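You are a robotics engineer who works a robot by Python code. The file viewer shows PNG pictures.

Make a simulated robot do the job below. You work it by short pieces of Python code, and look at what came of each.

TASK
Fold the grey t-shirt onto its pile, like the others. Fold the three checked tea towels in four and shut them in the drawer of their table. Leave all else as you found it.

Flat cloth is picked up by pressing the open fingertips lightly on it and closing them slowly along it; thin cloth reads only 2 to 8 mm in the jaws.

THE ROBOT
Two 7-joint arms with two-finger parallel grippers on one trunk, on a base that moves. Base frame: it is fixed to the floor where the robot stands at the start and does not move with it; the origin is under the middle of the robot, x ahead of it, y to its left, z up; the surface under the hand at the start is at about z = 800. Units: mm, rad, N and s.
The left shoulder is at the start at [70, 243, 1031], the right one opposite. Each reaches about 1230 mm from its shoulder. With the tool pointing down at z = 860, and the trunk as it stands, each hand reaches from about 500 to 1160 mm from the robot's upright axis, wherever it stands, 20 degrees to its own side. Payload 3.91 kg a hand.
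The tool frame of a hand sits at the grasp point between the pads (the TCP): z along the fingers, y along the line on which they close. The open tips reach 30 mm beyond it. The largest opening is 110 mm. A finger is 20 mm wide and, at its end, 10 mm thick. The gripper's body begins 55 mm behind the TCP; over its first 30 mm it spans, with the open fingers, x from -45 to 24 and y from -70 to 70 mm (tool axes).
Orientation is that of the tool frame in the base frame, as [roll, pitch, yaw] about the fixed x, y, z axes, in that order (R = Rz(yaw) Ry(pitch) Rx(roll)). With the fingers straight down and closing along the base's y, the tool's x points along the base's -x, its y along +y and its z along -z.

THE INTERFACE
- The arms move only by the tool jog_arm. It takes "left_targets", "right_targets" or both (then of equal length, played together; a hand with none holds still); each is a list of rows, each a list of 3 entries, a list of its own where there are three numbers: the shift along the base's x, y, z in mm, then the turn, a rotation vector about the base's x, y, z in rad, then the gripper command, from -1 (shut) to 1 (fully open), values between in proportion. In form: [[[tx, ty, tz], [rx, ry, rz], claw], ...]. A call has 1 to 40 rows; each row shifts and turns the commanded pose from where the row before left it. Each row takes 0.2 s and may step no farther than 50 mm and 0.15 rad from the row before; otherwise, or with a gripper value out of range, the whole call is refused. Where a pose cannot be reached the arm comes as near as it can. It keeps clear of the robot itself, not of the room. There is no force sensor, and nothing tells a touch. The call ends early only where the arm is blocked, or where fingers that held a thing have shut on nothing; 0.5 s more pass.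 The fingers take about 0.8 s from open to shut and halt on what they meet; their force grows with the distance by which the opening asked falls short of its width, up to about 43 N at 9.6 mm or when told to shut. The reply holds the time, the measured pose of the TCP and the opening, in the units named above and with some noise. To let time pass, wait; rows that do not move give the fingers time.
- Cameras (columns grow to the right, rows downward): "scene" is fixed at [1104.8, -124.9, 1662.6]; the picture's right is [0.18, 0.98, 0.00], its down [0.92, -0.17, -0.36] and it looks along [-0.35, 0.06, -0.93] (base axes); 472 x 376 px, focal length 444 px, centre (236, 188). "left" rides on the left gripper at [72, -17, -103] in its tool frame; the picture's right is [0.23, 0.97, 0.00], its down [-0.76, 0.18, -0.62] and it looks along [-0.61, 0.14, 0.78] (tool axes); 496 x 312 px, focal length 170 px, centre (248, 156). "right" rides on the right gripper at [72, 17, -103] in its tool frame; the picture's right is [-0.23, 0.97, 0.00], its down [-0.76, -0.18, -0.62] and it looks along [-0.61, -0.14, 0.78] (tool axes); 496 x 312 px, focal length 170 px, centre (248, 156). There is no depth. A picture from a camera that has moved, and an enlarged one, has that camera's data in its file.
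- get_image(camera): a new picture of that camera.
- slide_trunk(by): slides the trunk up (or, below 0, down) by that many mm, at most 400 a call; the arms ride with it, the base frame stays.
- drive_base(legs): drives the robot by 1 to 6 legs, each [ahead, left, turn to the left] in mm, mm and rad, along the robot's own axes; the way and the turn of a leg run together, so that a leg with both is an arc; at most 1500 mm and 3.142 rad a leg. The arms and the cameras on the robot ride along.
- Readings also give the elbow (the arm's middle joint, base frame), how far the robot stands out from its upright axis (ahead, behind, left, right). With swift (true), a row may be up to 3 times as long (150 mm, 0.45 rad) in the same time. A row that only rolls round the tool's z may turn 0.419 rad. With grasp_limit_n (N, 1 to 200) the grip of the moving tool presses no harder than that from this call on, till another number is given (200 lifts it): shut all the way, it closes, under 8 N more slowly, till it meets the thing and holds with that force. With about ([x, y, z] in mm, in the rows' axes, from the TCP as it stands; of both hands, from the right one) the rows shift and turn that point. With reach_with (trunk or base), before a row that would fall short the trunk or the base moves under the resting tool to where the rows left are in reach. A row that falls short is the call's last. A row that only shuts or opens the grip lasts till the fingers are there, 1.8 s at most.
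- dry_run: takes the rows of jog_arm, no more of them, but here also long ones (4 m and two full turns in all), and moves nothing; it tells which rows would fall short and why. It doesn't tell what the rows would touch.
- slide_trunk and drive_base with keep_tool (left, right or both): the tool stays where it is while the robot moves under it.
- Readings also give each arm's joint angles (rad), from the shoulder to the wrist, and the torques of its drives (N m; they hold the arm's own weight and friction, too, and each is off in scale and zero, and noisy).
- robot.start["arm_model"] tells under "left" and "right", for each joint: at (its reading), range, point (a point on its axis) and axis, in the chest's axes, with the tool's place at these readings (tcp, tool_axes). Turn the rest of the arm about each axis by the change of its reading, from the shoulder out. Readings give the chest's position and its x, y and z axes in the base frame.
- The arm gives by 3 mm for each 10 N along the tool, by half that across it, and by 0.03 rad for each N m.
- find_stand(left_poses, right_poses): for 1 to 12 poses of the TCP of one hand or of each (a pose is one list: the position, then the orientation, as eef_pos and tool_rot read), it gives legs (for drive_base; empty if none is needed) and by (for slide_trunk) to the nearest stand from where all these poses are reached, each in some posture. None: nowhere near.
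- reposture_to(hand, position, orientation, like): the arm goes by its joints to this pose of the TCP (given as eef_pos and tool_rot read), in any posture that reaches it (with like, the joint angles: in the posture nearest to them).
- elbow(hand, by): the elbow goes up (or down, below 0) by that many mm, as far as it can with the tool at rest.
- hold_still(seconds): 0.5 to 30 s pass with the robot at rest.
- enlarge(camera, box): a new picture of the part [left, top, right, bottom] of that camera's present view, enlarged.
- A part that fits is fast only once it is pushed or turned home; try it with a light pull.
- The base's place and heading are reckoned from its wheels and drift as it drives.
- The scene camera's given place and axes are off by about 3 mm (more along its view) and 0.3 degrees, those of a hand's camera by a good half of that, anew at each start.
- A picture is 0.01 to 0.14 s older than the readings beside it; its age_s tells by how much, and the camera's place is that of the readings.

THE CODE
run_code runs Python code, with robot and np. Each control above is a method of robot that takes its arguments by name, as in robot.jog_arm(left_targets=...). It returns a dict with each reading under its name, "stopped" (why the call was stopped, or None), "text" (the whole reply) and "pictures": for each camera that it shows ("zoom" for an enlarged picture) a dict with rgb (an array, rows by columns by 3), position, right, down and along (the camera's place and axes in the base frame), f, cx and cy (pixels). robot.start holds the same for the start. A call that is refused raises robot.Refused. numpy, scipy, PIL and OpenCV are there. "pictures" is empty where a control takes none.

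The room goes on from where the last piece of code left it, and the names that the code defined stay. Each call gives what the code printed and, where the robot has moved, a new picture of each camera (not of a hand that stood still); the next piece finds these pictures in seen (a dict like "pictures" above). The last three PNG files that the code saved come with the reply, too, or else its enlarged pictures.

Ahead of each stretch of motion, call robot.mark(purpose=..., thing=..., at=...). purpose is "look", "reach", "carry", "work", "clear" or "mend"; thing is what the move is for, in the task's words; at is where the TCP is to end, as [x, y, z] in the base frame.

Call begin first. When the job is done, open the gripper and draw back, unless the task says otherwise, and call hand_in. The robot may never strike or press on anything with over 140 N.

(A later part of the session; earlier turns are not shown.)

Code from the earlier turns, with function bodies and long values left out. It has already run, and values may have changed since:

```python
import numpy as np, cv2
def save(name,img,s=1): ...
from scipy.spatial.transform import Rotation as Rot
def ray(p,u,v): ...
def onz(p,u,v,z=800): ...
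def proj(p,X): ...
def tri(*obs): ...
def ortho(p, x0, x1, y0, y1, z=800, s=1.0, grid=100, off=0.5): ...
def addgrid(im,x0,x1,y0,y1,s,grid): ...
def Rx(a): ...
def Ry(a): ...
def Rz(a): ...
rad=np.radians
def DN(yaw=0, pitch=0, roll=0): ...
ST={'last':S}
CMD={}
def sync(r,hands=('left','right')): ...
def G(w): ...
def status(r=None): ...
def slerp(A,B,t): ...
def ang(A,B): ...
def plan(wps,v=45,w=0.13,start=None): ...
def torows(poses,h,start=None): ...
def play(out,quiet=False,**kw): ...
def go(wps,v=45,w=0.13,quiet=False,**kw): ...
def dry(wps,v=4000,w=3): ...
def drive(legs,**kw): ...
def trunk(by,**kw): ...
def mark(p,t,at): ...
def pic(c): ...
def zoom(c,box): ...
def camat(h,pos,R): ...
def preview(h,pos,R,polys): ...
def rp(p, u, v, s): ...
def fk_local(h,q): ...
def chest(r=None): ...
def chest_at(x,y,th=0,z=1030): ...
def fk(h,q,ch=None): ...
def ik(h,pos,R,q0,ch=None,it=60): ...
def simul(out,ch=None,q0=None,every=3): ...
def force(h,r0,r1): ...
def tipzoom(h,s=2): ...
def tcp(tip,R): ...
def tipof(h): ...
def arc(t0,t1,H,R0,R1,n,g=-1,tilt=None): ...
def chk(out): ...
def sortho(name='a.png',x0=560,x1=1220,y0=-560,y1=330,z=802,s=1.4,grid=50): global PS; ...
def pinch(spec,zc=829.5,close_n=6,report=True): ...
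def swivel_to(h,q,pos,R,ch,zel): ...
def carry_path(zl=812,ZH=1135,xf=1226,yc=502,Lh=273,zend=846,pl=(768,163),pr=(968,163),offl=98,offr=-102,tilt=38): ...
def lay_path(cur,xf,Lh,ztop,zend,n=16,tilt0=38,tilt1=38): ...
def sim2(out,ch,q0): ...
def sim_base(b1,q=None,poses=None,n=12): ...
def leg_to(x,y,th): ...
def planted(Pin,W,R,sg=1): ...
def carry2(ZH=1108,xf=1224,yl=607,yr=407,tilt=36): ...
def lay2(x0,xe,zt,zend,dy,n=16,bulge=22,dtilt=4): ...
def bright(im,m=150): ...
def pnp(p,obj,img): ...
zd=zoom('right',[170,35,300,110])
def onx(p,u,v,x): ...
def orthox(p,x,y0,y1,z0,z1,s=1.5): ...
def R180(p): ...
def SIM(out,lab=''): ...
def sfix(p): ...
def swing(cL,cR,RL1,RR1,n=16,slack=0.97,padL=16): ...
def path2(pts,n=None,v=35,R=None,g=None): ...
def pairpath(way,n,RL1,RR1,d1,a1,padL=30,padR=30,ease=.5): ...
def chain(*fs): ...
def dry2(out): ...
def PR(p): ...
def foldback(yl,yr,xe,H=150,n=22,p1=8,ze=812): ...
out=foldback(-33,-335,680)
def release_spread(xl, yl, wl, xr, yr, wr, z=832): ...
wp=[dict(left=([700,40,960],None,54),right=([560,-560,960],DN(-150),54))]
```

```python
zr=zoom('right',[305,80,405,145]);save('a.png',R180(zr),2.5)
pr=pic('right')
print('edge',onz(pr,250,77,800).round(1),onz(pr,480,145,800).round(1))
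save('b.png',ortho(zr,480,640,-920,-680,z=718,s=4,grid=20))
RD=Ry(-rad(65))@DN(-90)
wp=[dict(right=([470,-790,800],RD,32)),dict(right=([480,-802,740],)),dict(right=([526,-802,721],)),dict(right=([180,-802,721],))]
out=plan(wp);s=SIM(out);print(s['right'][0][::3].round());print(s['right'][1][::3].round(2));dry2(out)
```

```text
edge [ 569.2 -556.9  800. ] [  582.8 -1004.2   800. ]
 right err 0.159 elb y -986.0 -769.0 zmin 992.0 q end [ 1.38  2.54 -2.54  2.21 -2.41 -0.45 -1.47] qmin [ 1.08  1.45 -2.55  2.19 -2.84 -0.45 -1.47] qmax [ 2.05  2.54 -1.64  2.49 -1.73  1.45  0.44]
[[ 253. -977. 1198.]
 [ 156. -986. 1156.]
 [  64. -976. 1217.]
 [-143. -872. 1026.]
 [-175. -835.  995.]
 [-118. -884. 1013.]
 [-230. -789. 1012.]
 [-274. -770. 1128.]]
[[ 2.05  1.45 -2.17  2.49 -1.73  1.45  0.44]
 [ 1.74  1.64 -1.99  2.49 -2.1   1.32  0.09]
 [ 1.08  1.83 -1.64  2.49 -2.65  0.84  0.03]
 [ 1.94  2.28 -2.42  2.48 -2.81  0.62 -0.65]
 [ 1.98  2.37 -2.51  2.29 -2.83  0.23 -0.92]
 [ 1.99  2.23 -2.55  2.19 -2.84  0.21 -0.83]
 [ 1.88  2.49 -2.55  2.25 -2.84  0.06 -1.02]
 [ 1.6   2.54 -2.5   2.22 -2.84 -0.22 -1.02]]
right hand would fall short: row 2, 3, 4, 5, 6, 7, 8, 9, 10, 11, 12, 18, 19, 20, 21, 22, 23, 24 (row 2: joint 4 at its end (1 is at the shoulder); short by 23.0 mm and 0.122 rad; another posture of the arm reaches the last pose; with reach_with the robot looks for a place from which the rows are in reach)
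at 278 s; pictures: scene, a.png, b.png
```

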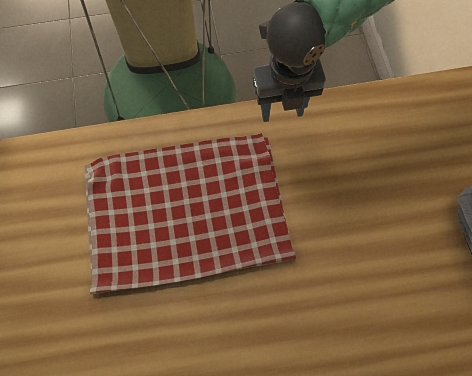

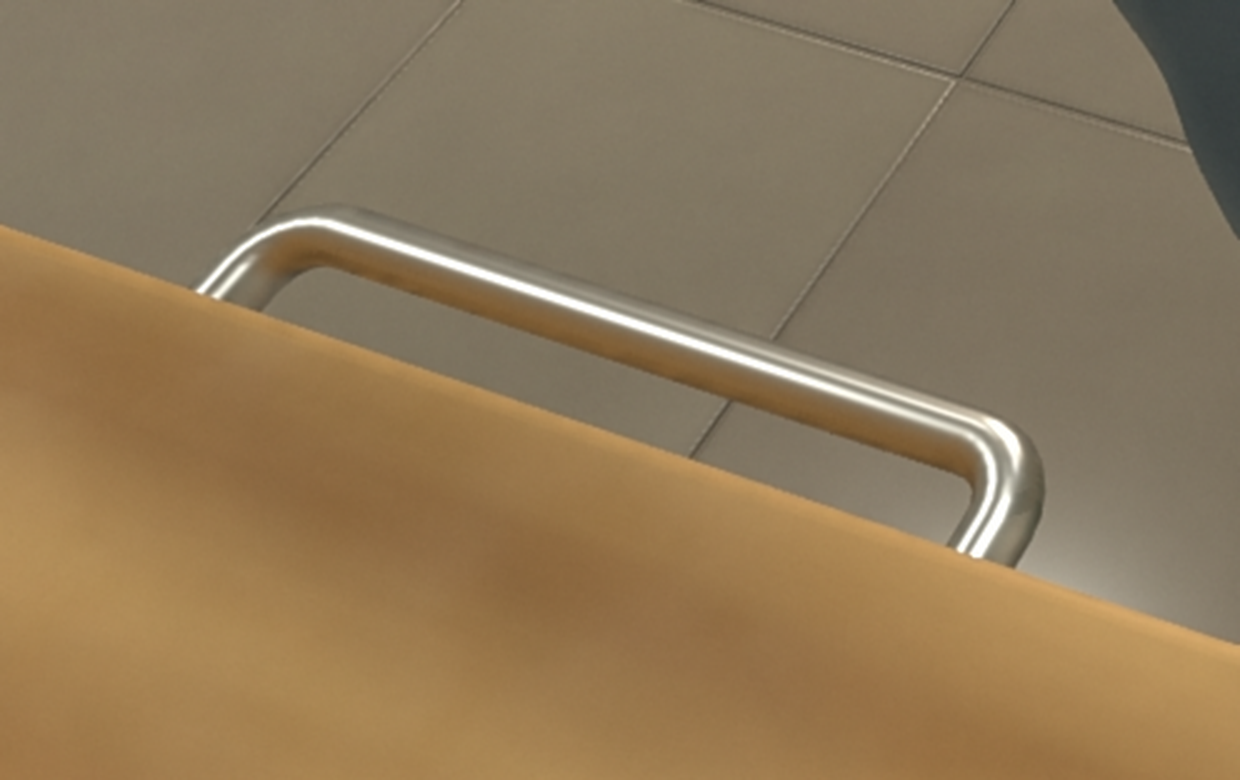

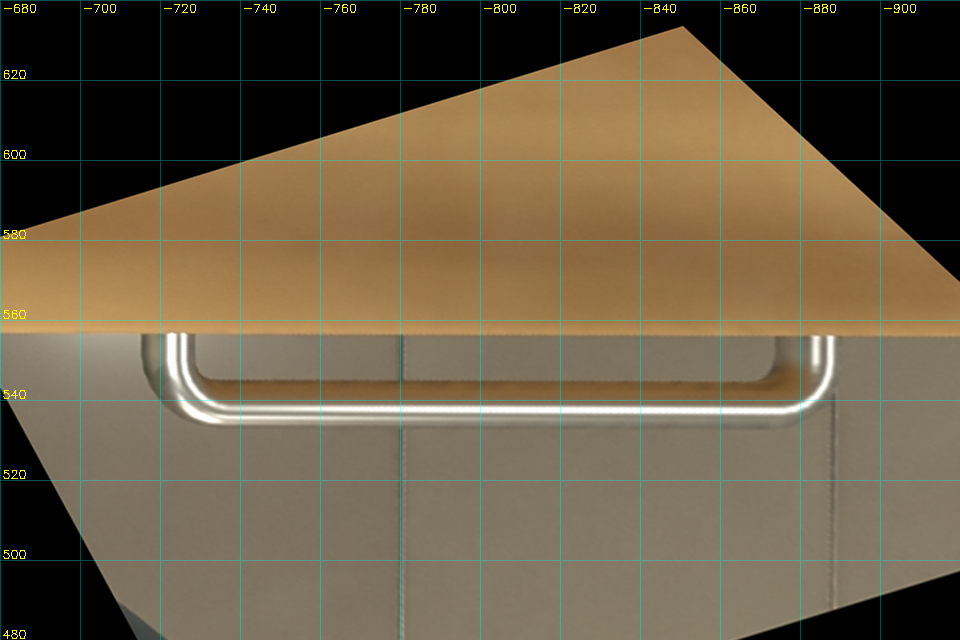

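```python
print('PD bar',onz(*rp(zd,680,465,2.5),718),'edge',onz(*rp(zd,600,97,2.5),800))
def rel_poses(b1):
    # poses of the hands after the base has gone to b1 with the arms riding
    x0,y0,t0=ST['last']['robot x, y, heading'];Q=Rz(b1[2]-t0)
    return {h:[Q@(CMD[h][0]-[x0,y0,0])+[b1[0],b1[1],0],Q@CMD[h][1],CMD[h][2]] for h in CMD}
def test(b1,wps,z=None):
    st=rel_poses(b1);ch=chest_at(*b1,z or ST['last']['chest position'][2]);out=plan(wps,start=st)
    s=sim2(out,ch,{h:np.array(ST['last'][h+'_joint angles']) for h in out})
    for h in out:
        E,Q,w=s[h];print(np.round(b1,2),h,'err %.3f'%w,'elb min',E.min(0).round(),'max',E.max(0).round(),'\n   qmin',Q.min(0).round(2),'qmax',Q.max(0).round(2))
RD=Ry(-rad(45))@DN(-90);PH=np.array([539,-802,718.])-10*RD[:,2]
for th in (-30,-40):
    test((90,-200,rad(th)),[dict(right=(PH-80*RD[:,2],RD,28)),dict(right=(PH,)),dict(right=(PH-[370,0,0],)),dict(right=(PH-[370,0,0]-80*RD[:,2],)),dict(right=([400,-600,950],DN(-120)),left=([930,-174,900],DN(-180))),dict(right=([675,-174,900],DN(-180)))])
```

```text
PD bar [ 536.85076179 -800.04981452  718.        ] edge [ 566.99866922 -796.5315075   800.        ]
[  90.   -200.     -0.52] left err 0.001 elb min [ 728.  185. 1237.] max [ 755.  259. 1294.] 
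   qmin [ 1.9   0.95 -2.15  1.86  1.63 -1.28 -1.93] qmax [ 2.    1.12 -2.13  2.2   1.66 -1.27  1.17]
[  90.   -200.     -0.52] right err 0.262 elb min [-459. -984.  690.] max [ 478. -548. 1216.] 
   qmin [-1.12 -0.1  -2.33  1.8  -2.84  0.39 -2.22] qmax [ 2.04  1.52  0.77  2.49 -1.68  1.99  1.21]
[  90.  -200.    -0.7] left err 0.000 elb min [ 729.   64. 1202.] max [ 812.  270. 1294.] 
   qmin [ 2.    0.95 -2.22  1.94  1.56 -1.34 -1.92] qmax [ 2.01  1.4  -2.13  2.2   1.66 -1.27  1.17]
[  90.  -200.    -0.7] right err 0.154 elb min [-433. -971.  776.] max [ 440. -581. 1226.] 
   qmin [ 0.14 -0.26 -2.27  1.71 -2.84  0.19 -1.57] qmax [ 2.04  1.84 -0.24  2.49 -1.67  1.99  1.12]
at 278 s; pictures: none, as the robot has not moved
```

```python
def test2(b1,wps,z=None,every=3):
    st=rel_poses(b1);ch=chest_at(*b1,z or ST['last']['chest position'][2]);out=plan(wps,start=st)
    simul(out,ch,{h:np.array(ST['last'][h+'_joint angles']) for h in out},every=every)
RD=Ry(-rad(42))@DN(-90);PH=np.array([539,-802,718.])-10*RD[:,2]
test2((60,-180,rad(-35)),[dict(right=(PH-80*RD[:,2],RD,28)),dict(right=(PH,)),dict(right=(PH-[350,0,0],)),dict(right=(PH-[350,0,0]-50*RD[:,2],))],every=2)
print(robot.find_stand(right_poses=[list(map(float,PH))+list(map(float,Rot.from_matrix(RD).as_euler('xyz'))),list(map(float,PH-[350,0,0]))+list(map(float,Rot.from_matrix(RD).as_euler('xyz')))])['text'])
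```

```text
right 1 [ 275. -752.  935.] e0.000 elb [-193. -929. 1222.] [ 2.02  1.32 -2.18  2.44 -1.75  1.34  0.36]
right 3 [ 309. -760.  910.] e0.000 elb [-167. -937. 1223.] [ 1.97  1.27 -2.2   2.41 -1.9   1.22  0.2 ]
right 5 [ 343. -769.  885.] e0.000 elb [-143. -943. 1221.] [ 1.92  1.23 -2.22  2.37 -2.06  1.1   0.05]
right 7 [ 377. -777.  860.] e0.000 elb [-120. -948. 1216.] [ 1.87  1.19 -2.24  2.32 -2.2   0.96 -0.1 ]
right 9 [ 411. -785.  835.] e0.000 elb [ -96. -953. 1209.] [ 1.82  1.14 -2.26  2.26 -2.33  0.8  -0.24]
right 11 [ 445. -794.  810.] e0.000 elb [ -71. -956. 1202.] [ 1.77  1.1  -2.28  2.18 -2.45  0.63 -0.39]
right 13 [ 479. -802.  785.] e0.000 elb [ -41. -958. 1194.] [ 1.73  1.04 -2.3   2.08 -2.56  0.45 -0.52]
right 15 [ 532. -802.  725.] e0.000 elb [  25. -956. 1153.] [ 1.58  0.93 -2.22  1.94 -2.64  0.43 -0.43]
right 17 [ 445. -802.  725.] e0.000 elb [ -64. -957. 1150.] [ 1.58  1.09 -2.24  2.07 -2.72  0.44 -0.46]
right 19 [ 357. -802.  725.] e0.000 elb [-157. -942. 1151.] [ 1.59  1.26 -2.3   2.17 -2.77  0.42 -0.53]
right 21 [ 270. -802.  725.] e0.000 elb [-255. -906. 1152.] [ 1.65  1.45 -2.41  2.25 -2.75  0.37 -0.69]
right 23 [ 182. -802.  725.] e0.000 elb [-364. -838. 1139.] [ 1.69  1.69 -2.45  2.29 -2.48  0.33 -1.13]
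right 25 [ 149. -802.  763.] e0.000 elb [-414. -792. 1150.] [ 1.55  1.82 -2.25  2.35 -2.2   0.36 -1.44]
right worst 0.001 elbow min [-414. -959. 1139.] max [  25. -792. 1223.]
legs: []
by: 0.0
at 278 s; pictures: scene
```

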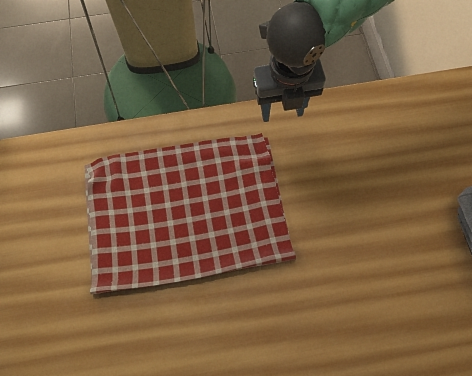

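```python
RD=Ry(-rad(40))@DN(-90);PH=np.array([539,-802,718.])-10*RD[:,2]
mark('reach','drawer',PH)
drive([leg_to(60,-180,rad(-35))])
wp=[dict(right=(PH-70*RD[:,2],RD,28))]
out=plan(wp)
if dry2(plan(wp+[dict(right=(PH,)),dict(right=(PH-[350,0,0],))])):
    r=play(out)
    zr=zoom('right',[150,20,350,170]);save('a.png',R180(zr),2)
    save('b.png',ortho(zr,480,640,-920,-680,z=718,s=4,grid=20))
```

```text
left [694.5, -341.1, 960.1] err [0. 0. 0.] rerr 0.000 w 54.6 elb [759.0, 139.0, 1295.0] q [ 2.01  0.97 -2.13  2.22  1.65 -1.28  1.17]
right [230.6, -745.0, 959.8] err [0. 0. 0.] rerr 0.000 w 54.6 elb [-239.0, -916.0, 1213.0] q [ 2.07  1.4  -2.15  2.48 -1.59  1.45  0.53]
base [57.7, -179.4, -0.627] out [670.0, 270.0, 760.0, 860.0] chest [64.2, -187.9, 1170.4] t 280.0 stopped: None
every row is in reach
left [695.0, -340.1, 960.0] err [ 0.5  1.  -0.1] rerr 0.002 w 54.6 elb [759.0, 140.0, 1298.0] q [ 2.01  0.97 -2.13  2.22  1.65 -1.27  1.18]
right [488.8, -802.3, 778.8] err [ 1.2 -0.3 -0.5] rerr 0.008 w 27.4 elb [-54.0, -961.0, 1159.0] q [ 1.58  1.06 -2.11  2.08 -2.44  0.54 -0.69]
base [57.9, -179.4, -0.625] out [750.0, 270.0, 760.0, 790.0] chest [66.9, -188.2, 1173.4] t 284.3 stopped: None
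at 284 s; pictures: scene, right, left, a.png, b.png
```

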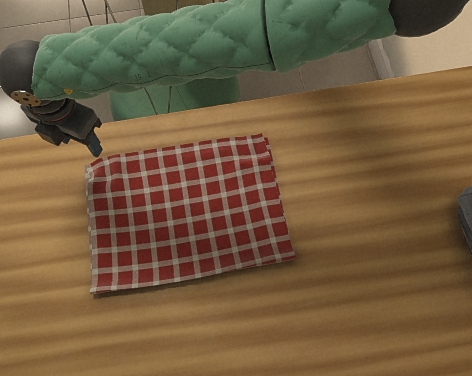

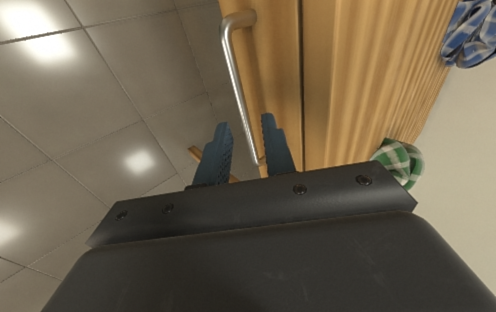

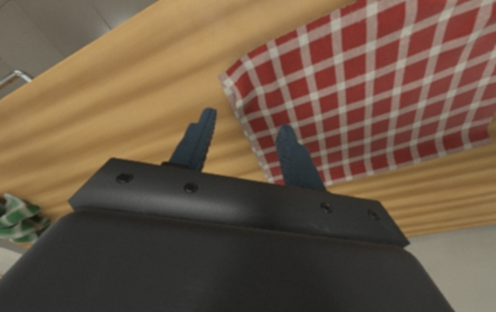

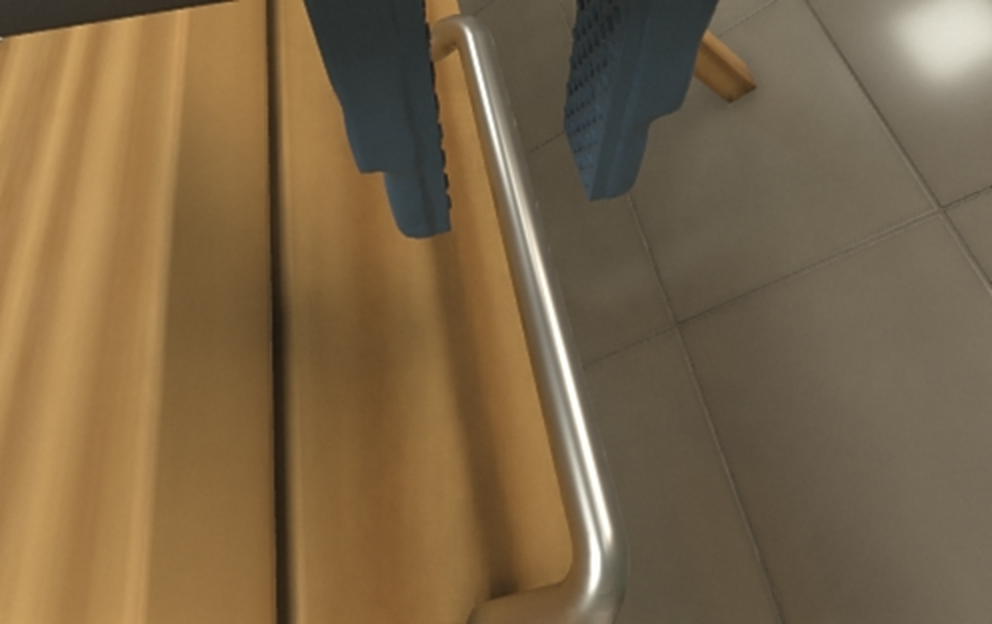

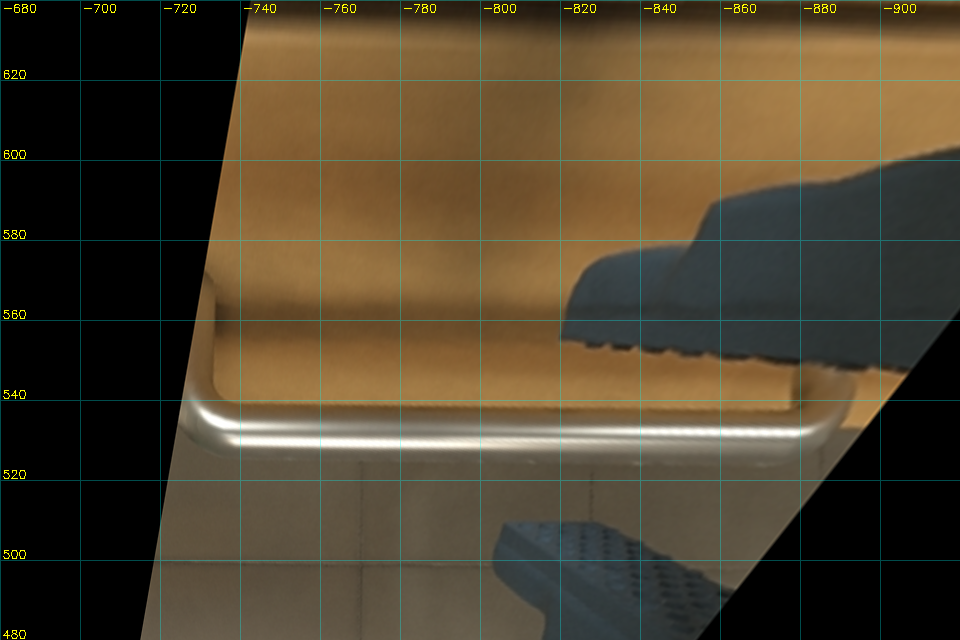

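```python
PH=np.array([532,-807,718.])-10*RD[:,2]
mark('reach','drawer',PH)
r0=go([dict(right=(PH-35*RD[:,2],),v=30),dict(right=(PH,),v=20),dict(right=(None,None,0),n=2),dict(right=(),n=2)])
mark('work','drawer',PH+[-350,4,0])
r=go([dict(right=(PH+[-20,0,0],),v=7),dict(right=(PH+[-120,1.5,0],),v=22)])
print(force('right',r0,r))
```

```text
left [695.3, -339.7, 959.9] err [ 0.8  1.4 -0.2] rerr 0.002 w 54.6 elb [758.0, 142.0, 1295.0] q [ 2.02  0.97 -2.13  2.22  1.65 -1.28  1.17]
right [527.7, -807.3, 725.7] err [ 2.1 -0.3  0. ] rerr 0.006 w 11.7 elb [-4.0, -960.0, 1129.0] q [ 1.5   0.96 -2.09  1.96 -2.49  0.49 -0.64]
base [57.9, -179.4, -0.625] out [780.0, 270.0, 760.0, 760.0] chest [67.5, -188.0, 1168.9] t 287.0 stopped: None
left [695.0, -339.7, 960.1] err [0.5 1.4 0. ] rerr 0.003 w 54.6 elb [758.0, 141.0, 1296.0] q [ 2.02  0.97 -2.13  2.22  1.65 -1.28  1.17]
right [412.8, -806.2, 725.8] err [ 7.2 -0.7  0.1] rerr 0.011 w 11.7 elb [-129.0, -949.0, 1118.0] q [ 1.41  1.19 -2.04  2.12 -2.57  0.5  -0.71]
base [57.9, -179.4, -0.625] out [680.0, 270.0, 760.0, 820.0] chest [67.3, -188.2, 1170.5] t 289.1 stopped: None
[26.  -4.5 -1.3]
at 289 s; pictures: scene, right
```

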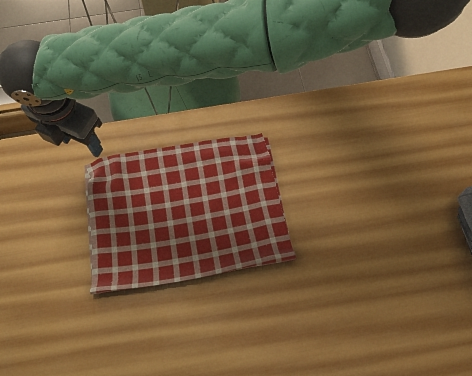

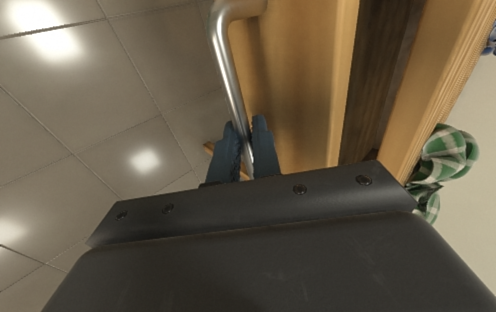

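```python
for d_ in (270,305,335,365):
    r=go([dict(right=(PH+[-d_,d_*0.012,0],),v=28 if d_==270 else 15)],quiet=True)
    e=np.array(r['right_eef_pos'])-CMD['right'][0];print(d_,e.round(1),r['right_width'],r['stopped'])
    if e[0]>11 or r['stopped']: break
status()
```

```text
270 [ 6.4 -0.8  0.2] 11.7 None
305 [ 7.1 -1.   0.2] 11.7 None
335 [ 7.4 -1.   0.3] 11.7 None
365 [ 7.6 -1.1  0.3] 11.7 None
left [695.0, -339.9, 960.0] err [ 0.5  1.2 -0.1] rerr 0.003 w 54.6 elb [759.0, 140.0, 1296.0] q [ 2.01  0.97 -2.13  2.22  1.65 -1.28  1.17]
right [168.2, -803.7, 726.0] err [ 7.6 -1.1  0.3] rerr 0.016 w 11.7 elb [-368.0, -840.0, 1161.0] q [ 1.29  1.68 -2.08  2.31 -2.5   0.3  -1.1 ]
base [57.9, -179.4, -0.625] out [670.0, 270.0, 760.0, 870.0] chest [65.3, -187.2, 1170.5] t 293.7 stopped: None
at 294 s; pictures: scene, right
```

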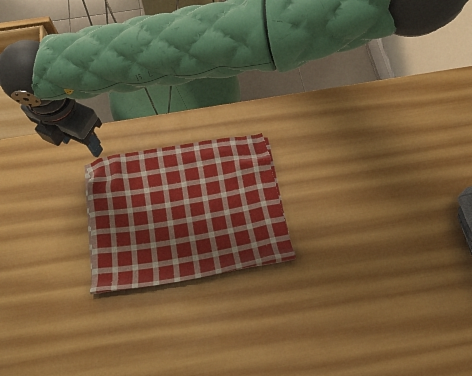

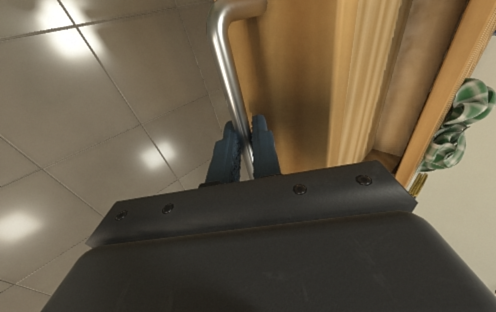

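```python
zr=zoom('right',[310,0,496,200]);save('a.png',R180(zr),2.5)
zs=zoom('scene',[0,0,110,90]);save('b.png',zs['rgb'],2)
```

```text
at 294 s; pictures: a.png, b.png
```

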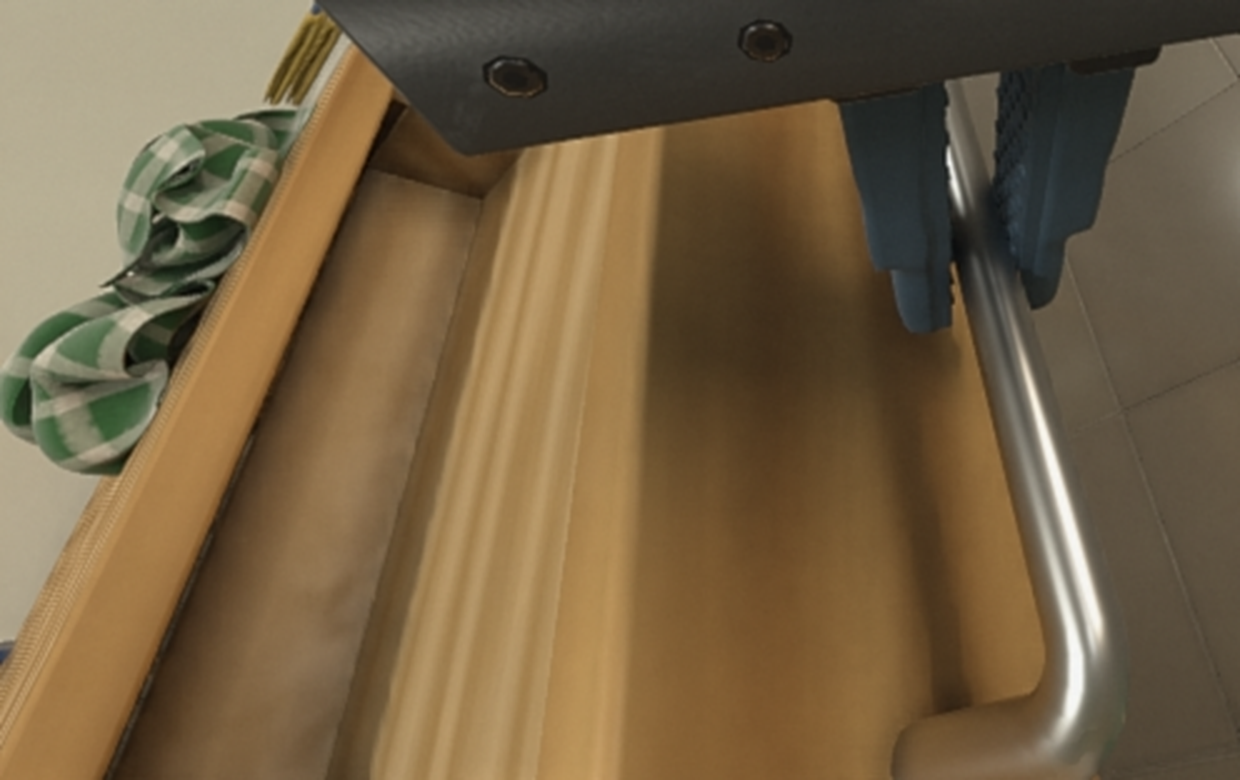

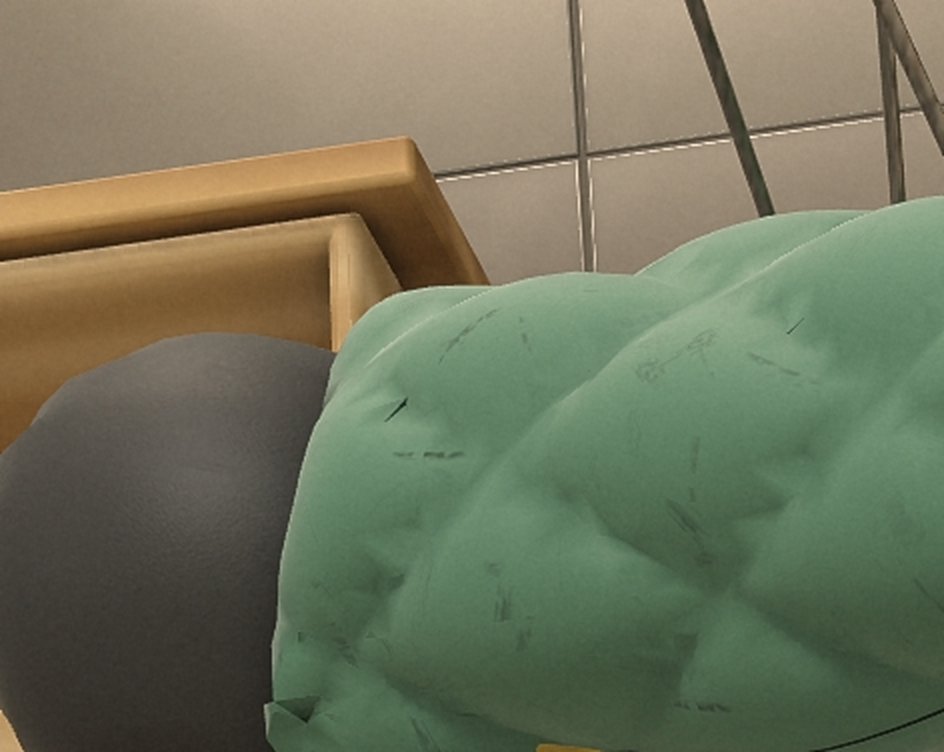

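```python
for z in (678,684): print(z,onz(*rp(zr,420,390,2.5),z).round(),onz(*rp(zr,482,198,2.5),z).round())
print('front top inner',onz(*rp(zr,575,450,2.5),767).round(),'outer',onz(*rp(zr,640,450,2.5),767).round(),'table edge',onz(*rp(zr,195,350,2.5),800).round())
```

```text
678 [ 699. -994.  678.] [  673. -1157.   678.]
684 [ 673. -983.  684.] [  649. -1138.   684.]
front top inner [ 225. -775.  767.] outer [ 205. -768.  767.] table edge [ 614. -965.  800.]
at 294 s; pictures: none, as the robot has not moved
```

```python
PE=CMD['right'][0]+[6,0,0]
wp=[dict(right=(PE,),n=1),dict(right=(None,None,30),n=2),dict(right=(),n=1),dict(right=(PE-55*RD[:,2],),v=30),dict(right=([160,-840,900],Ry(-rad(20))@DN(-95),54)),dict(right=([400,-760,1080],DN(-100)),left=([900,-200,930],DN(0),54))]
out=plan(wp);SIM(out)
if dry2(out):
    mark('clear','drawer',[400,-760,1080])
    r=play(out)
    pr=pic('right');save('a.png',R180(pr),2.5);save('b.png',ortho(pr,150,650,-1250,-400,z=682,s=1.4,grid=50));PDR=pr
```

```text
left err 0.000 elb y 133.0 249.0 zmin 1247.0 q end [ 2.01  1.2  -2.21  1.89  1.65 -1.31  1.26] qmin [ 2.    0.95 -2.21  1.89  1.64 -1.31  1.16] qmax [ 2.01  1.2  -2.13  2.2   1.66 -1.27  1.26]
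 right err 0.001 elb y -960.0 -802.0 zmin 1158.0 q end [ 1.55  1.05 -1.34  2.16 -1.46  1.76 -0.9 ] qmin [ 1.19  1.05 -2.08  2.16 -2.51  0.33 -1.46] qmax [ 1.55  1.8  -1.34  2.41 -1.46  1.76 -0.9 ]
every row is in reach
left [902.3, -201.1, 927.9] err [ 2.3 -1.1 -2.1] rerr 0.003 w 54.6 elb [715.0, 259.0, 1233.0] q [ 1.96  1.23 -2.13  1.92  1.62 -1.34  1.27]
right [401.9, -760.0, 1080.5] err [1.9 0.  0.5] rerr 0.003 w 53.9 elb [-53.0, -961.0, 1182.0] q [ 1.58  1.06 -1.36  2.18 -1.44  1.75 -0.89]
base [57.9, -179.4, -0.625] out [760.0, 270.0, 830.0, 780.0] chest [67.4, -186.9, 1170.1] t 298.5 stopped: None
at 298 s; pictures: scene, right, left, a.png, b.png
```

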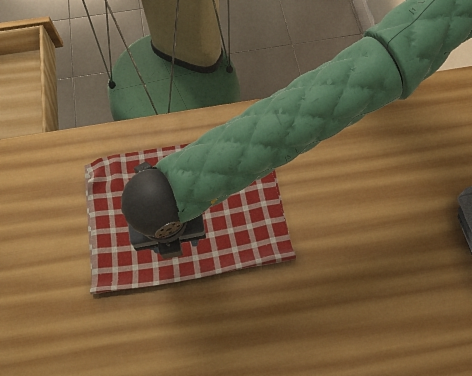

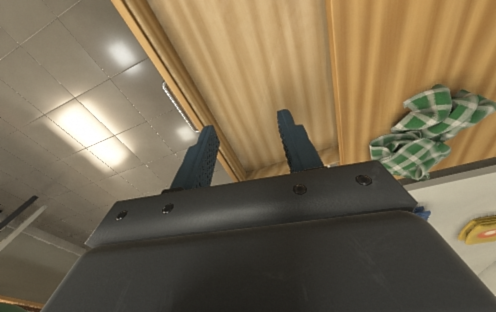

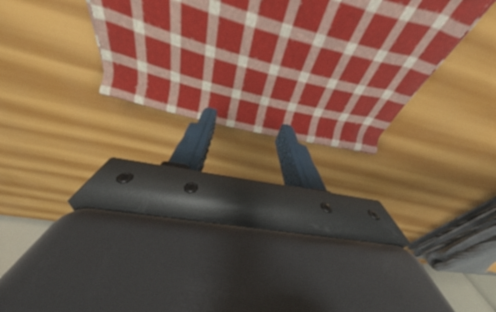

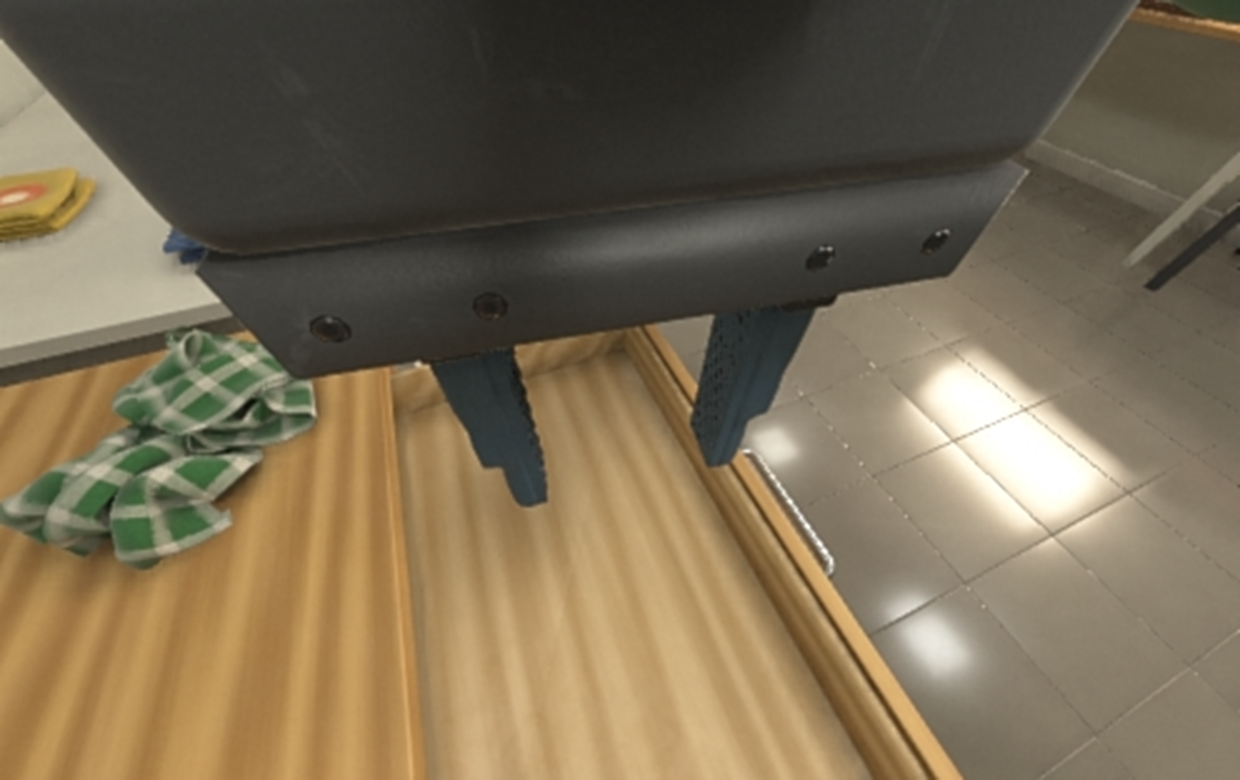

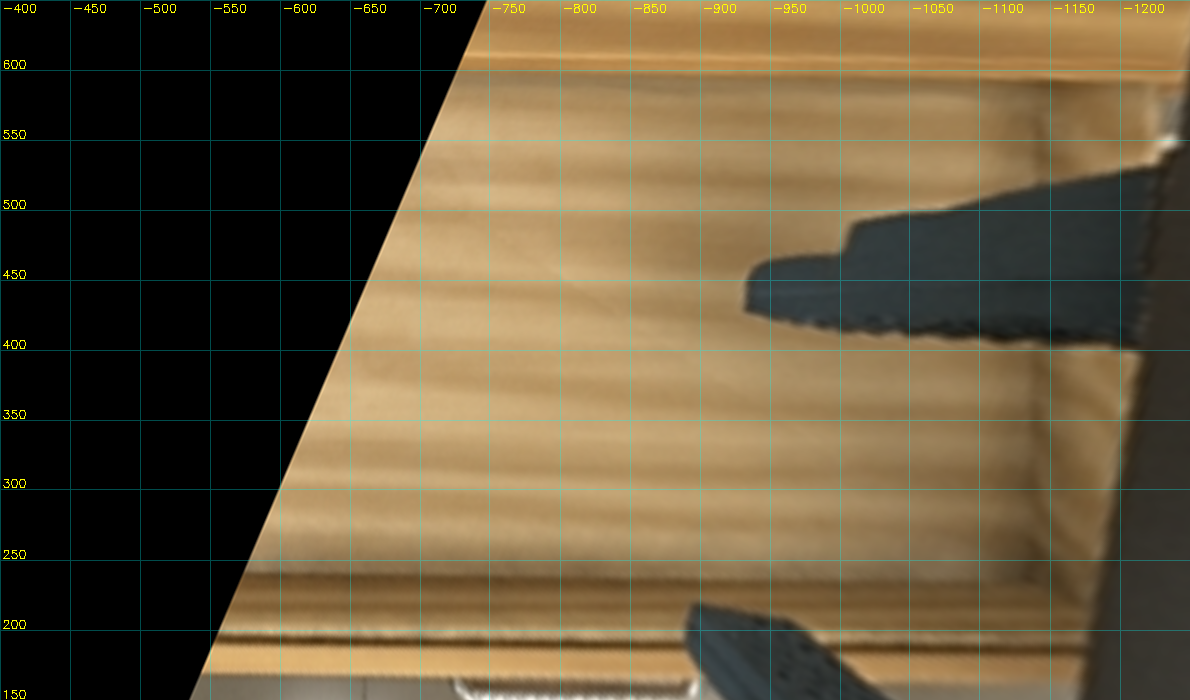

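```python
pl=pic('left');save('a.png',ortho(pl,780,1020,-420,60,z=808,s=2.5,grid=20))
wp=[dict(right=([620,-520,1000],DN(-135))),dict(right=([680,-185,900],DN(-180)),left=([925,-183,900],))]
out=plan(wp);SIM(out)
if dry2(out):
    mark('reach','red checked tea towel',[680,-180,830])
    r=play(out)
    pl=pic('left');pr=pic('right')
    save('b.png',np.vstack([ortho(pl,840,1000,-420,60,z=808,s=2.5,grid=20),ortho(pr,620,780,-420,60,z=802,s=2.5,grid=20)]))
```

```text
left err 0.000 elb y 253.0 254.0 zmin 1224.0 q end [ 1.91  1.22 -2.15  1.84  1.62 -1.3   1.21] qmin [ 1.91  1.21 -2.15  1.84  1.62 -1.34  1.21] qmax [ 1.95  1.22 -2.13  1.9   1.63 -1.3   1.27]
 right err 0.000 elb y -960.0 -636.0 zmin 1084.0 q end [ 1.41 -0.13 -1.59  1.69 -1.73  1.59  1.2 ] qmin [ 1.41 -0.13 -1.59  1.69 -1.73  1.59 -0.76] qmax [ 1.57  0.98 -1.38  2.16 -1.46  1.73  1.2 ]
every row is in reach
left [926.3, -182.3, 897.9] err [ 1.3  0.7 -2.1] rerr 0.004 w 54.6 elb [715.0, 260.0, 1223.0] q [ 1.92  1.23 -2.13  1.87  1.6  -1.31  1.23]
right [681.5, -184.0, 899.7] err [ 1.5  1.  -0.3] rerr 0.006 w 53.9 elb [463.0, -639.0, 1091.0] q [ 1.42 -0.13 -1.59  1.71 -1.73  1.6   1.22]
base [57.9, -179.4, -0.625] out [760.0, 270.0, 840.0, 310.0] chest [71.8, -182.3, 1170.5] t 302.7 stopped: None
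at 303 s; pictures: scene, right, left, a.png, b.png
```

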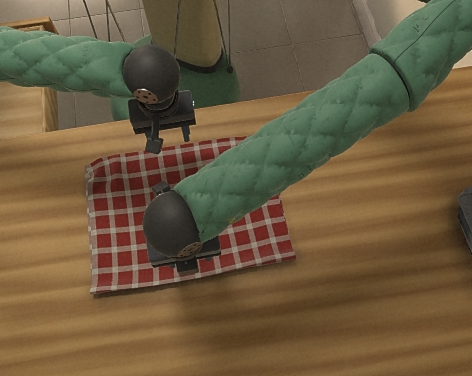

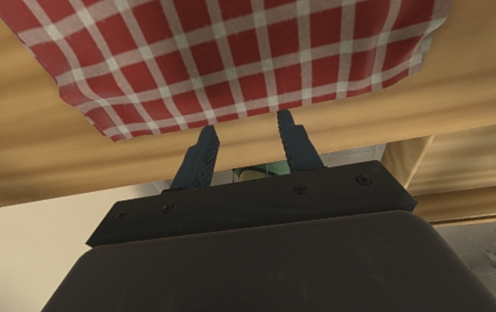

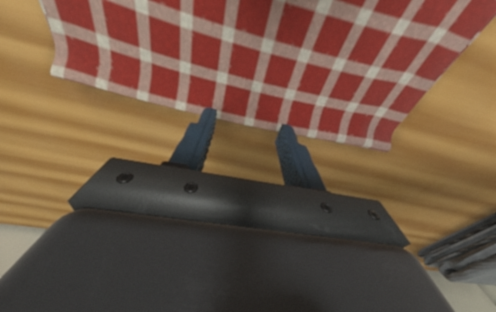

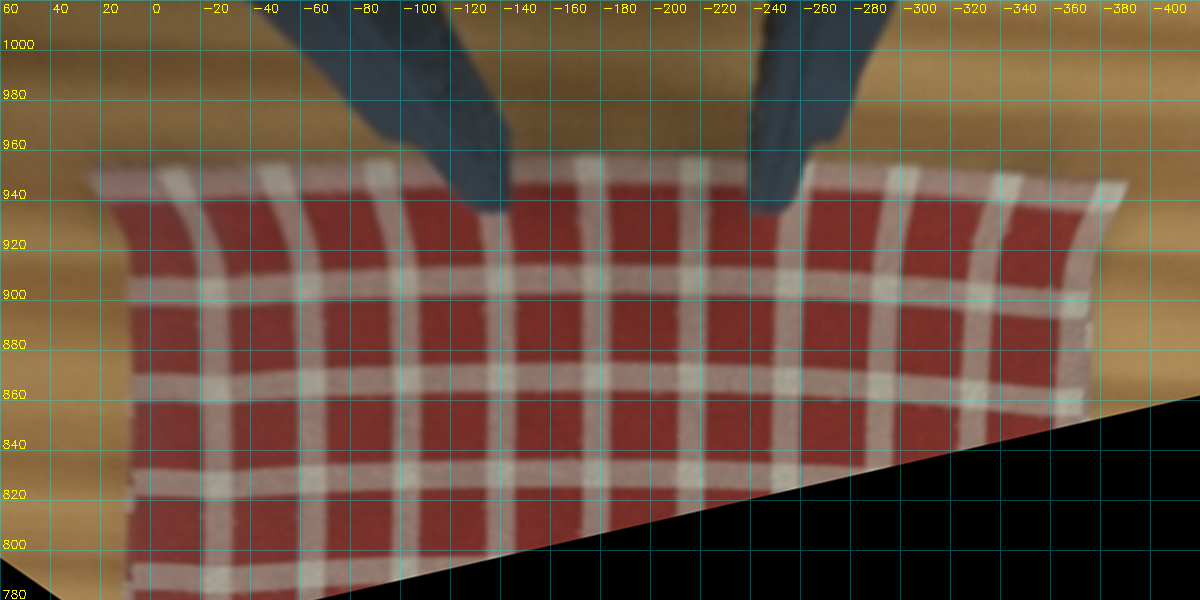

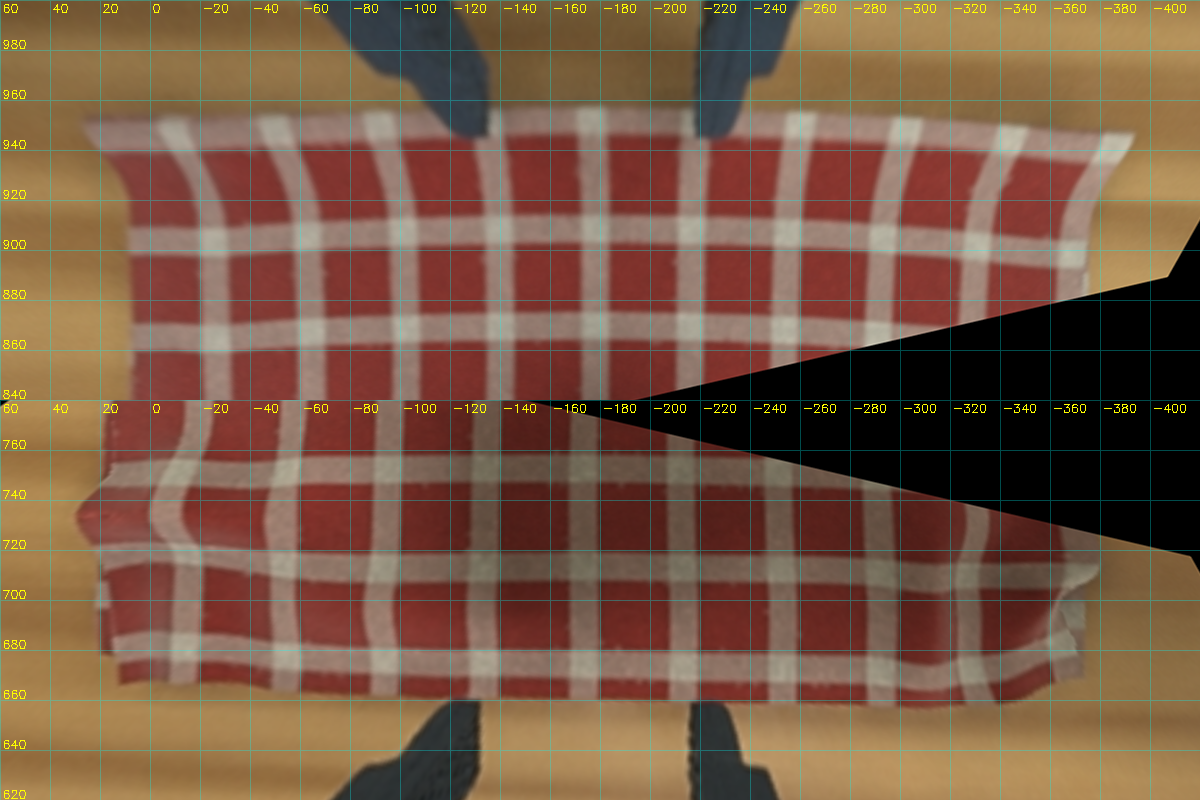

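```python
r=pinch(dict(left=([923,-184.5],DN(0),[0,0]),right=([683,-178],DN(-180),[0,0])),zc=828.8,close_n=12)
save('a.png',np.hstack([tipzoom('left'),tipzoom('right')]),1.4)
```

```text
left touch z 831.6 F [-3.3  1.1  9.7]
right touch z 832.3 F [-0.7 -0.6 11.2]
left [925.0, -185.5, 831.5] err [ 2.  -1.   2.7] rerr 0.004 w 2.1 elb [726.0, 246.0, 1198.0] q [ 1.77  1.21 -2.1   1.83  1.55 -1.23  1.23]
right [684.6, -179.4, 832.3] err [ 1.6 -1.4  3.5] rerr 0.006 w 2.4 elb [460.0, -630.1, 1055.0] q [ 1.36 -0.14 -1.66  1.66 -1.79  1.53  1.19]
base [57.8, -179.4, -0.625] out [770.0, 270.0, 830.0, 310.0] chest [69.8, -182.5, 1171.0] t 311.4 stopped: None
at 311 s; pictures: scene, right, left, a.png
```

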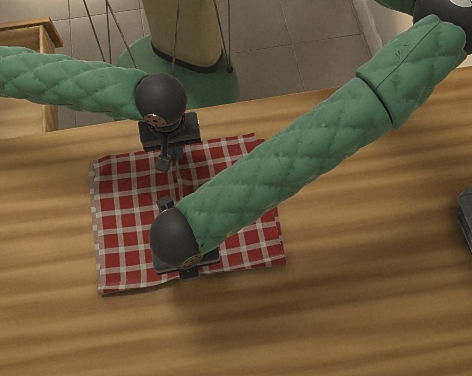

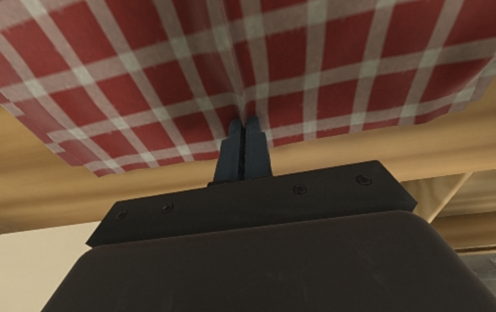

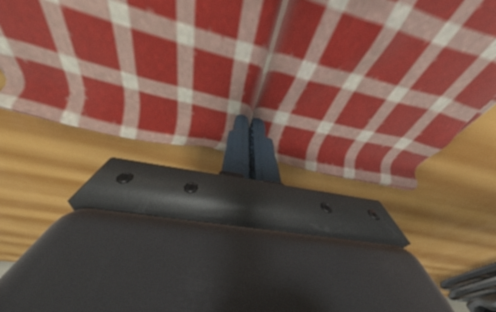

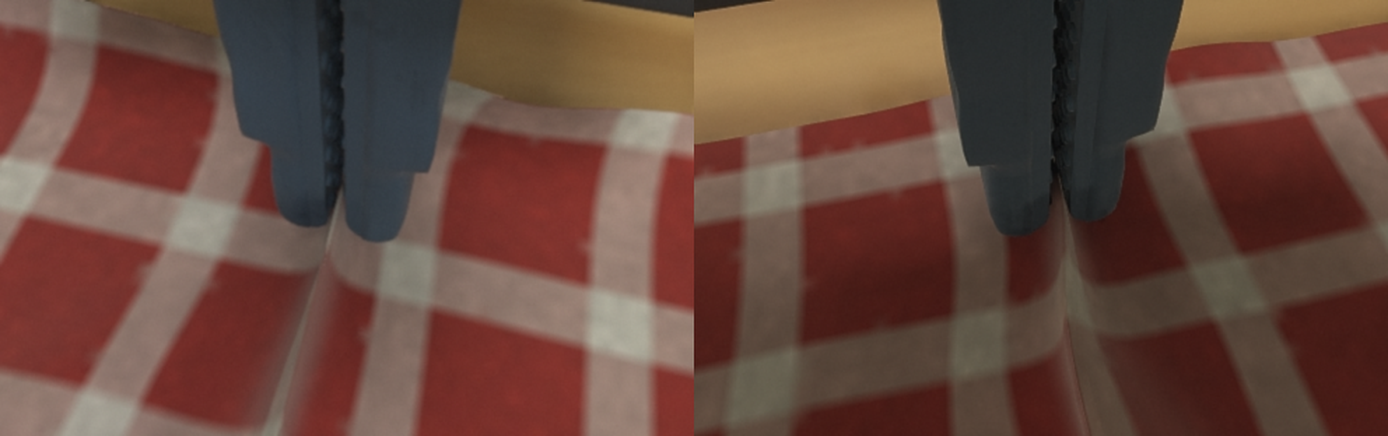

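```python
mark('mend','red checked tea towel',[683,-178,850])
r=go([dict(right=([683,-178,830.5],None,54),n=6),dict(right=(),n=1),dict(right=([683,-178,865],),n=2),dict(left=([921,-184.5,905],),right=([683,-178,868],None,80),v=25)])
zs=zoom('scene',[70,120,310,310]);save('a.png',zs['rgb'][::-1,::-1],2.4)
pr=pic('right');save('b.png',R180(pr),2.4)
```

```text
left [922.0, -185.3, 903.4] err [ 1.  -0.8 -1.6] rerr 0.006 w 2.1 elb [715.0, 262.0, 1214.0] q [ 1.87  1.24 -2.06  1.88  1.6  -1.34  1.23]
right [684.2, -179.3, 867.6] err [ 1.2 -1.3 -0.4] rerr 0.003 w 80.3 elb [463.0, -633.0, 1074.0] q [ 1.39 -0.14 -1.62  1.69 -1.76  1.56  1.21]
base [57.8, -179.4, -0.625] out [760.0, 270.0, 840.0, 310.0] chest [71.6, -182.4, 1169.9] t 315.7 stopped: None
at 316 s; pictures: scene, right, left, a.png, b.png
```

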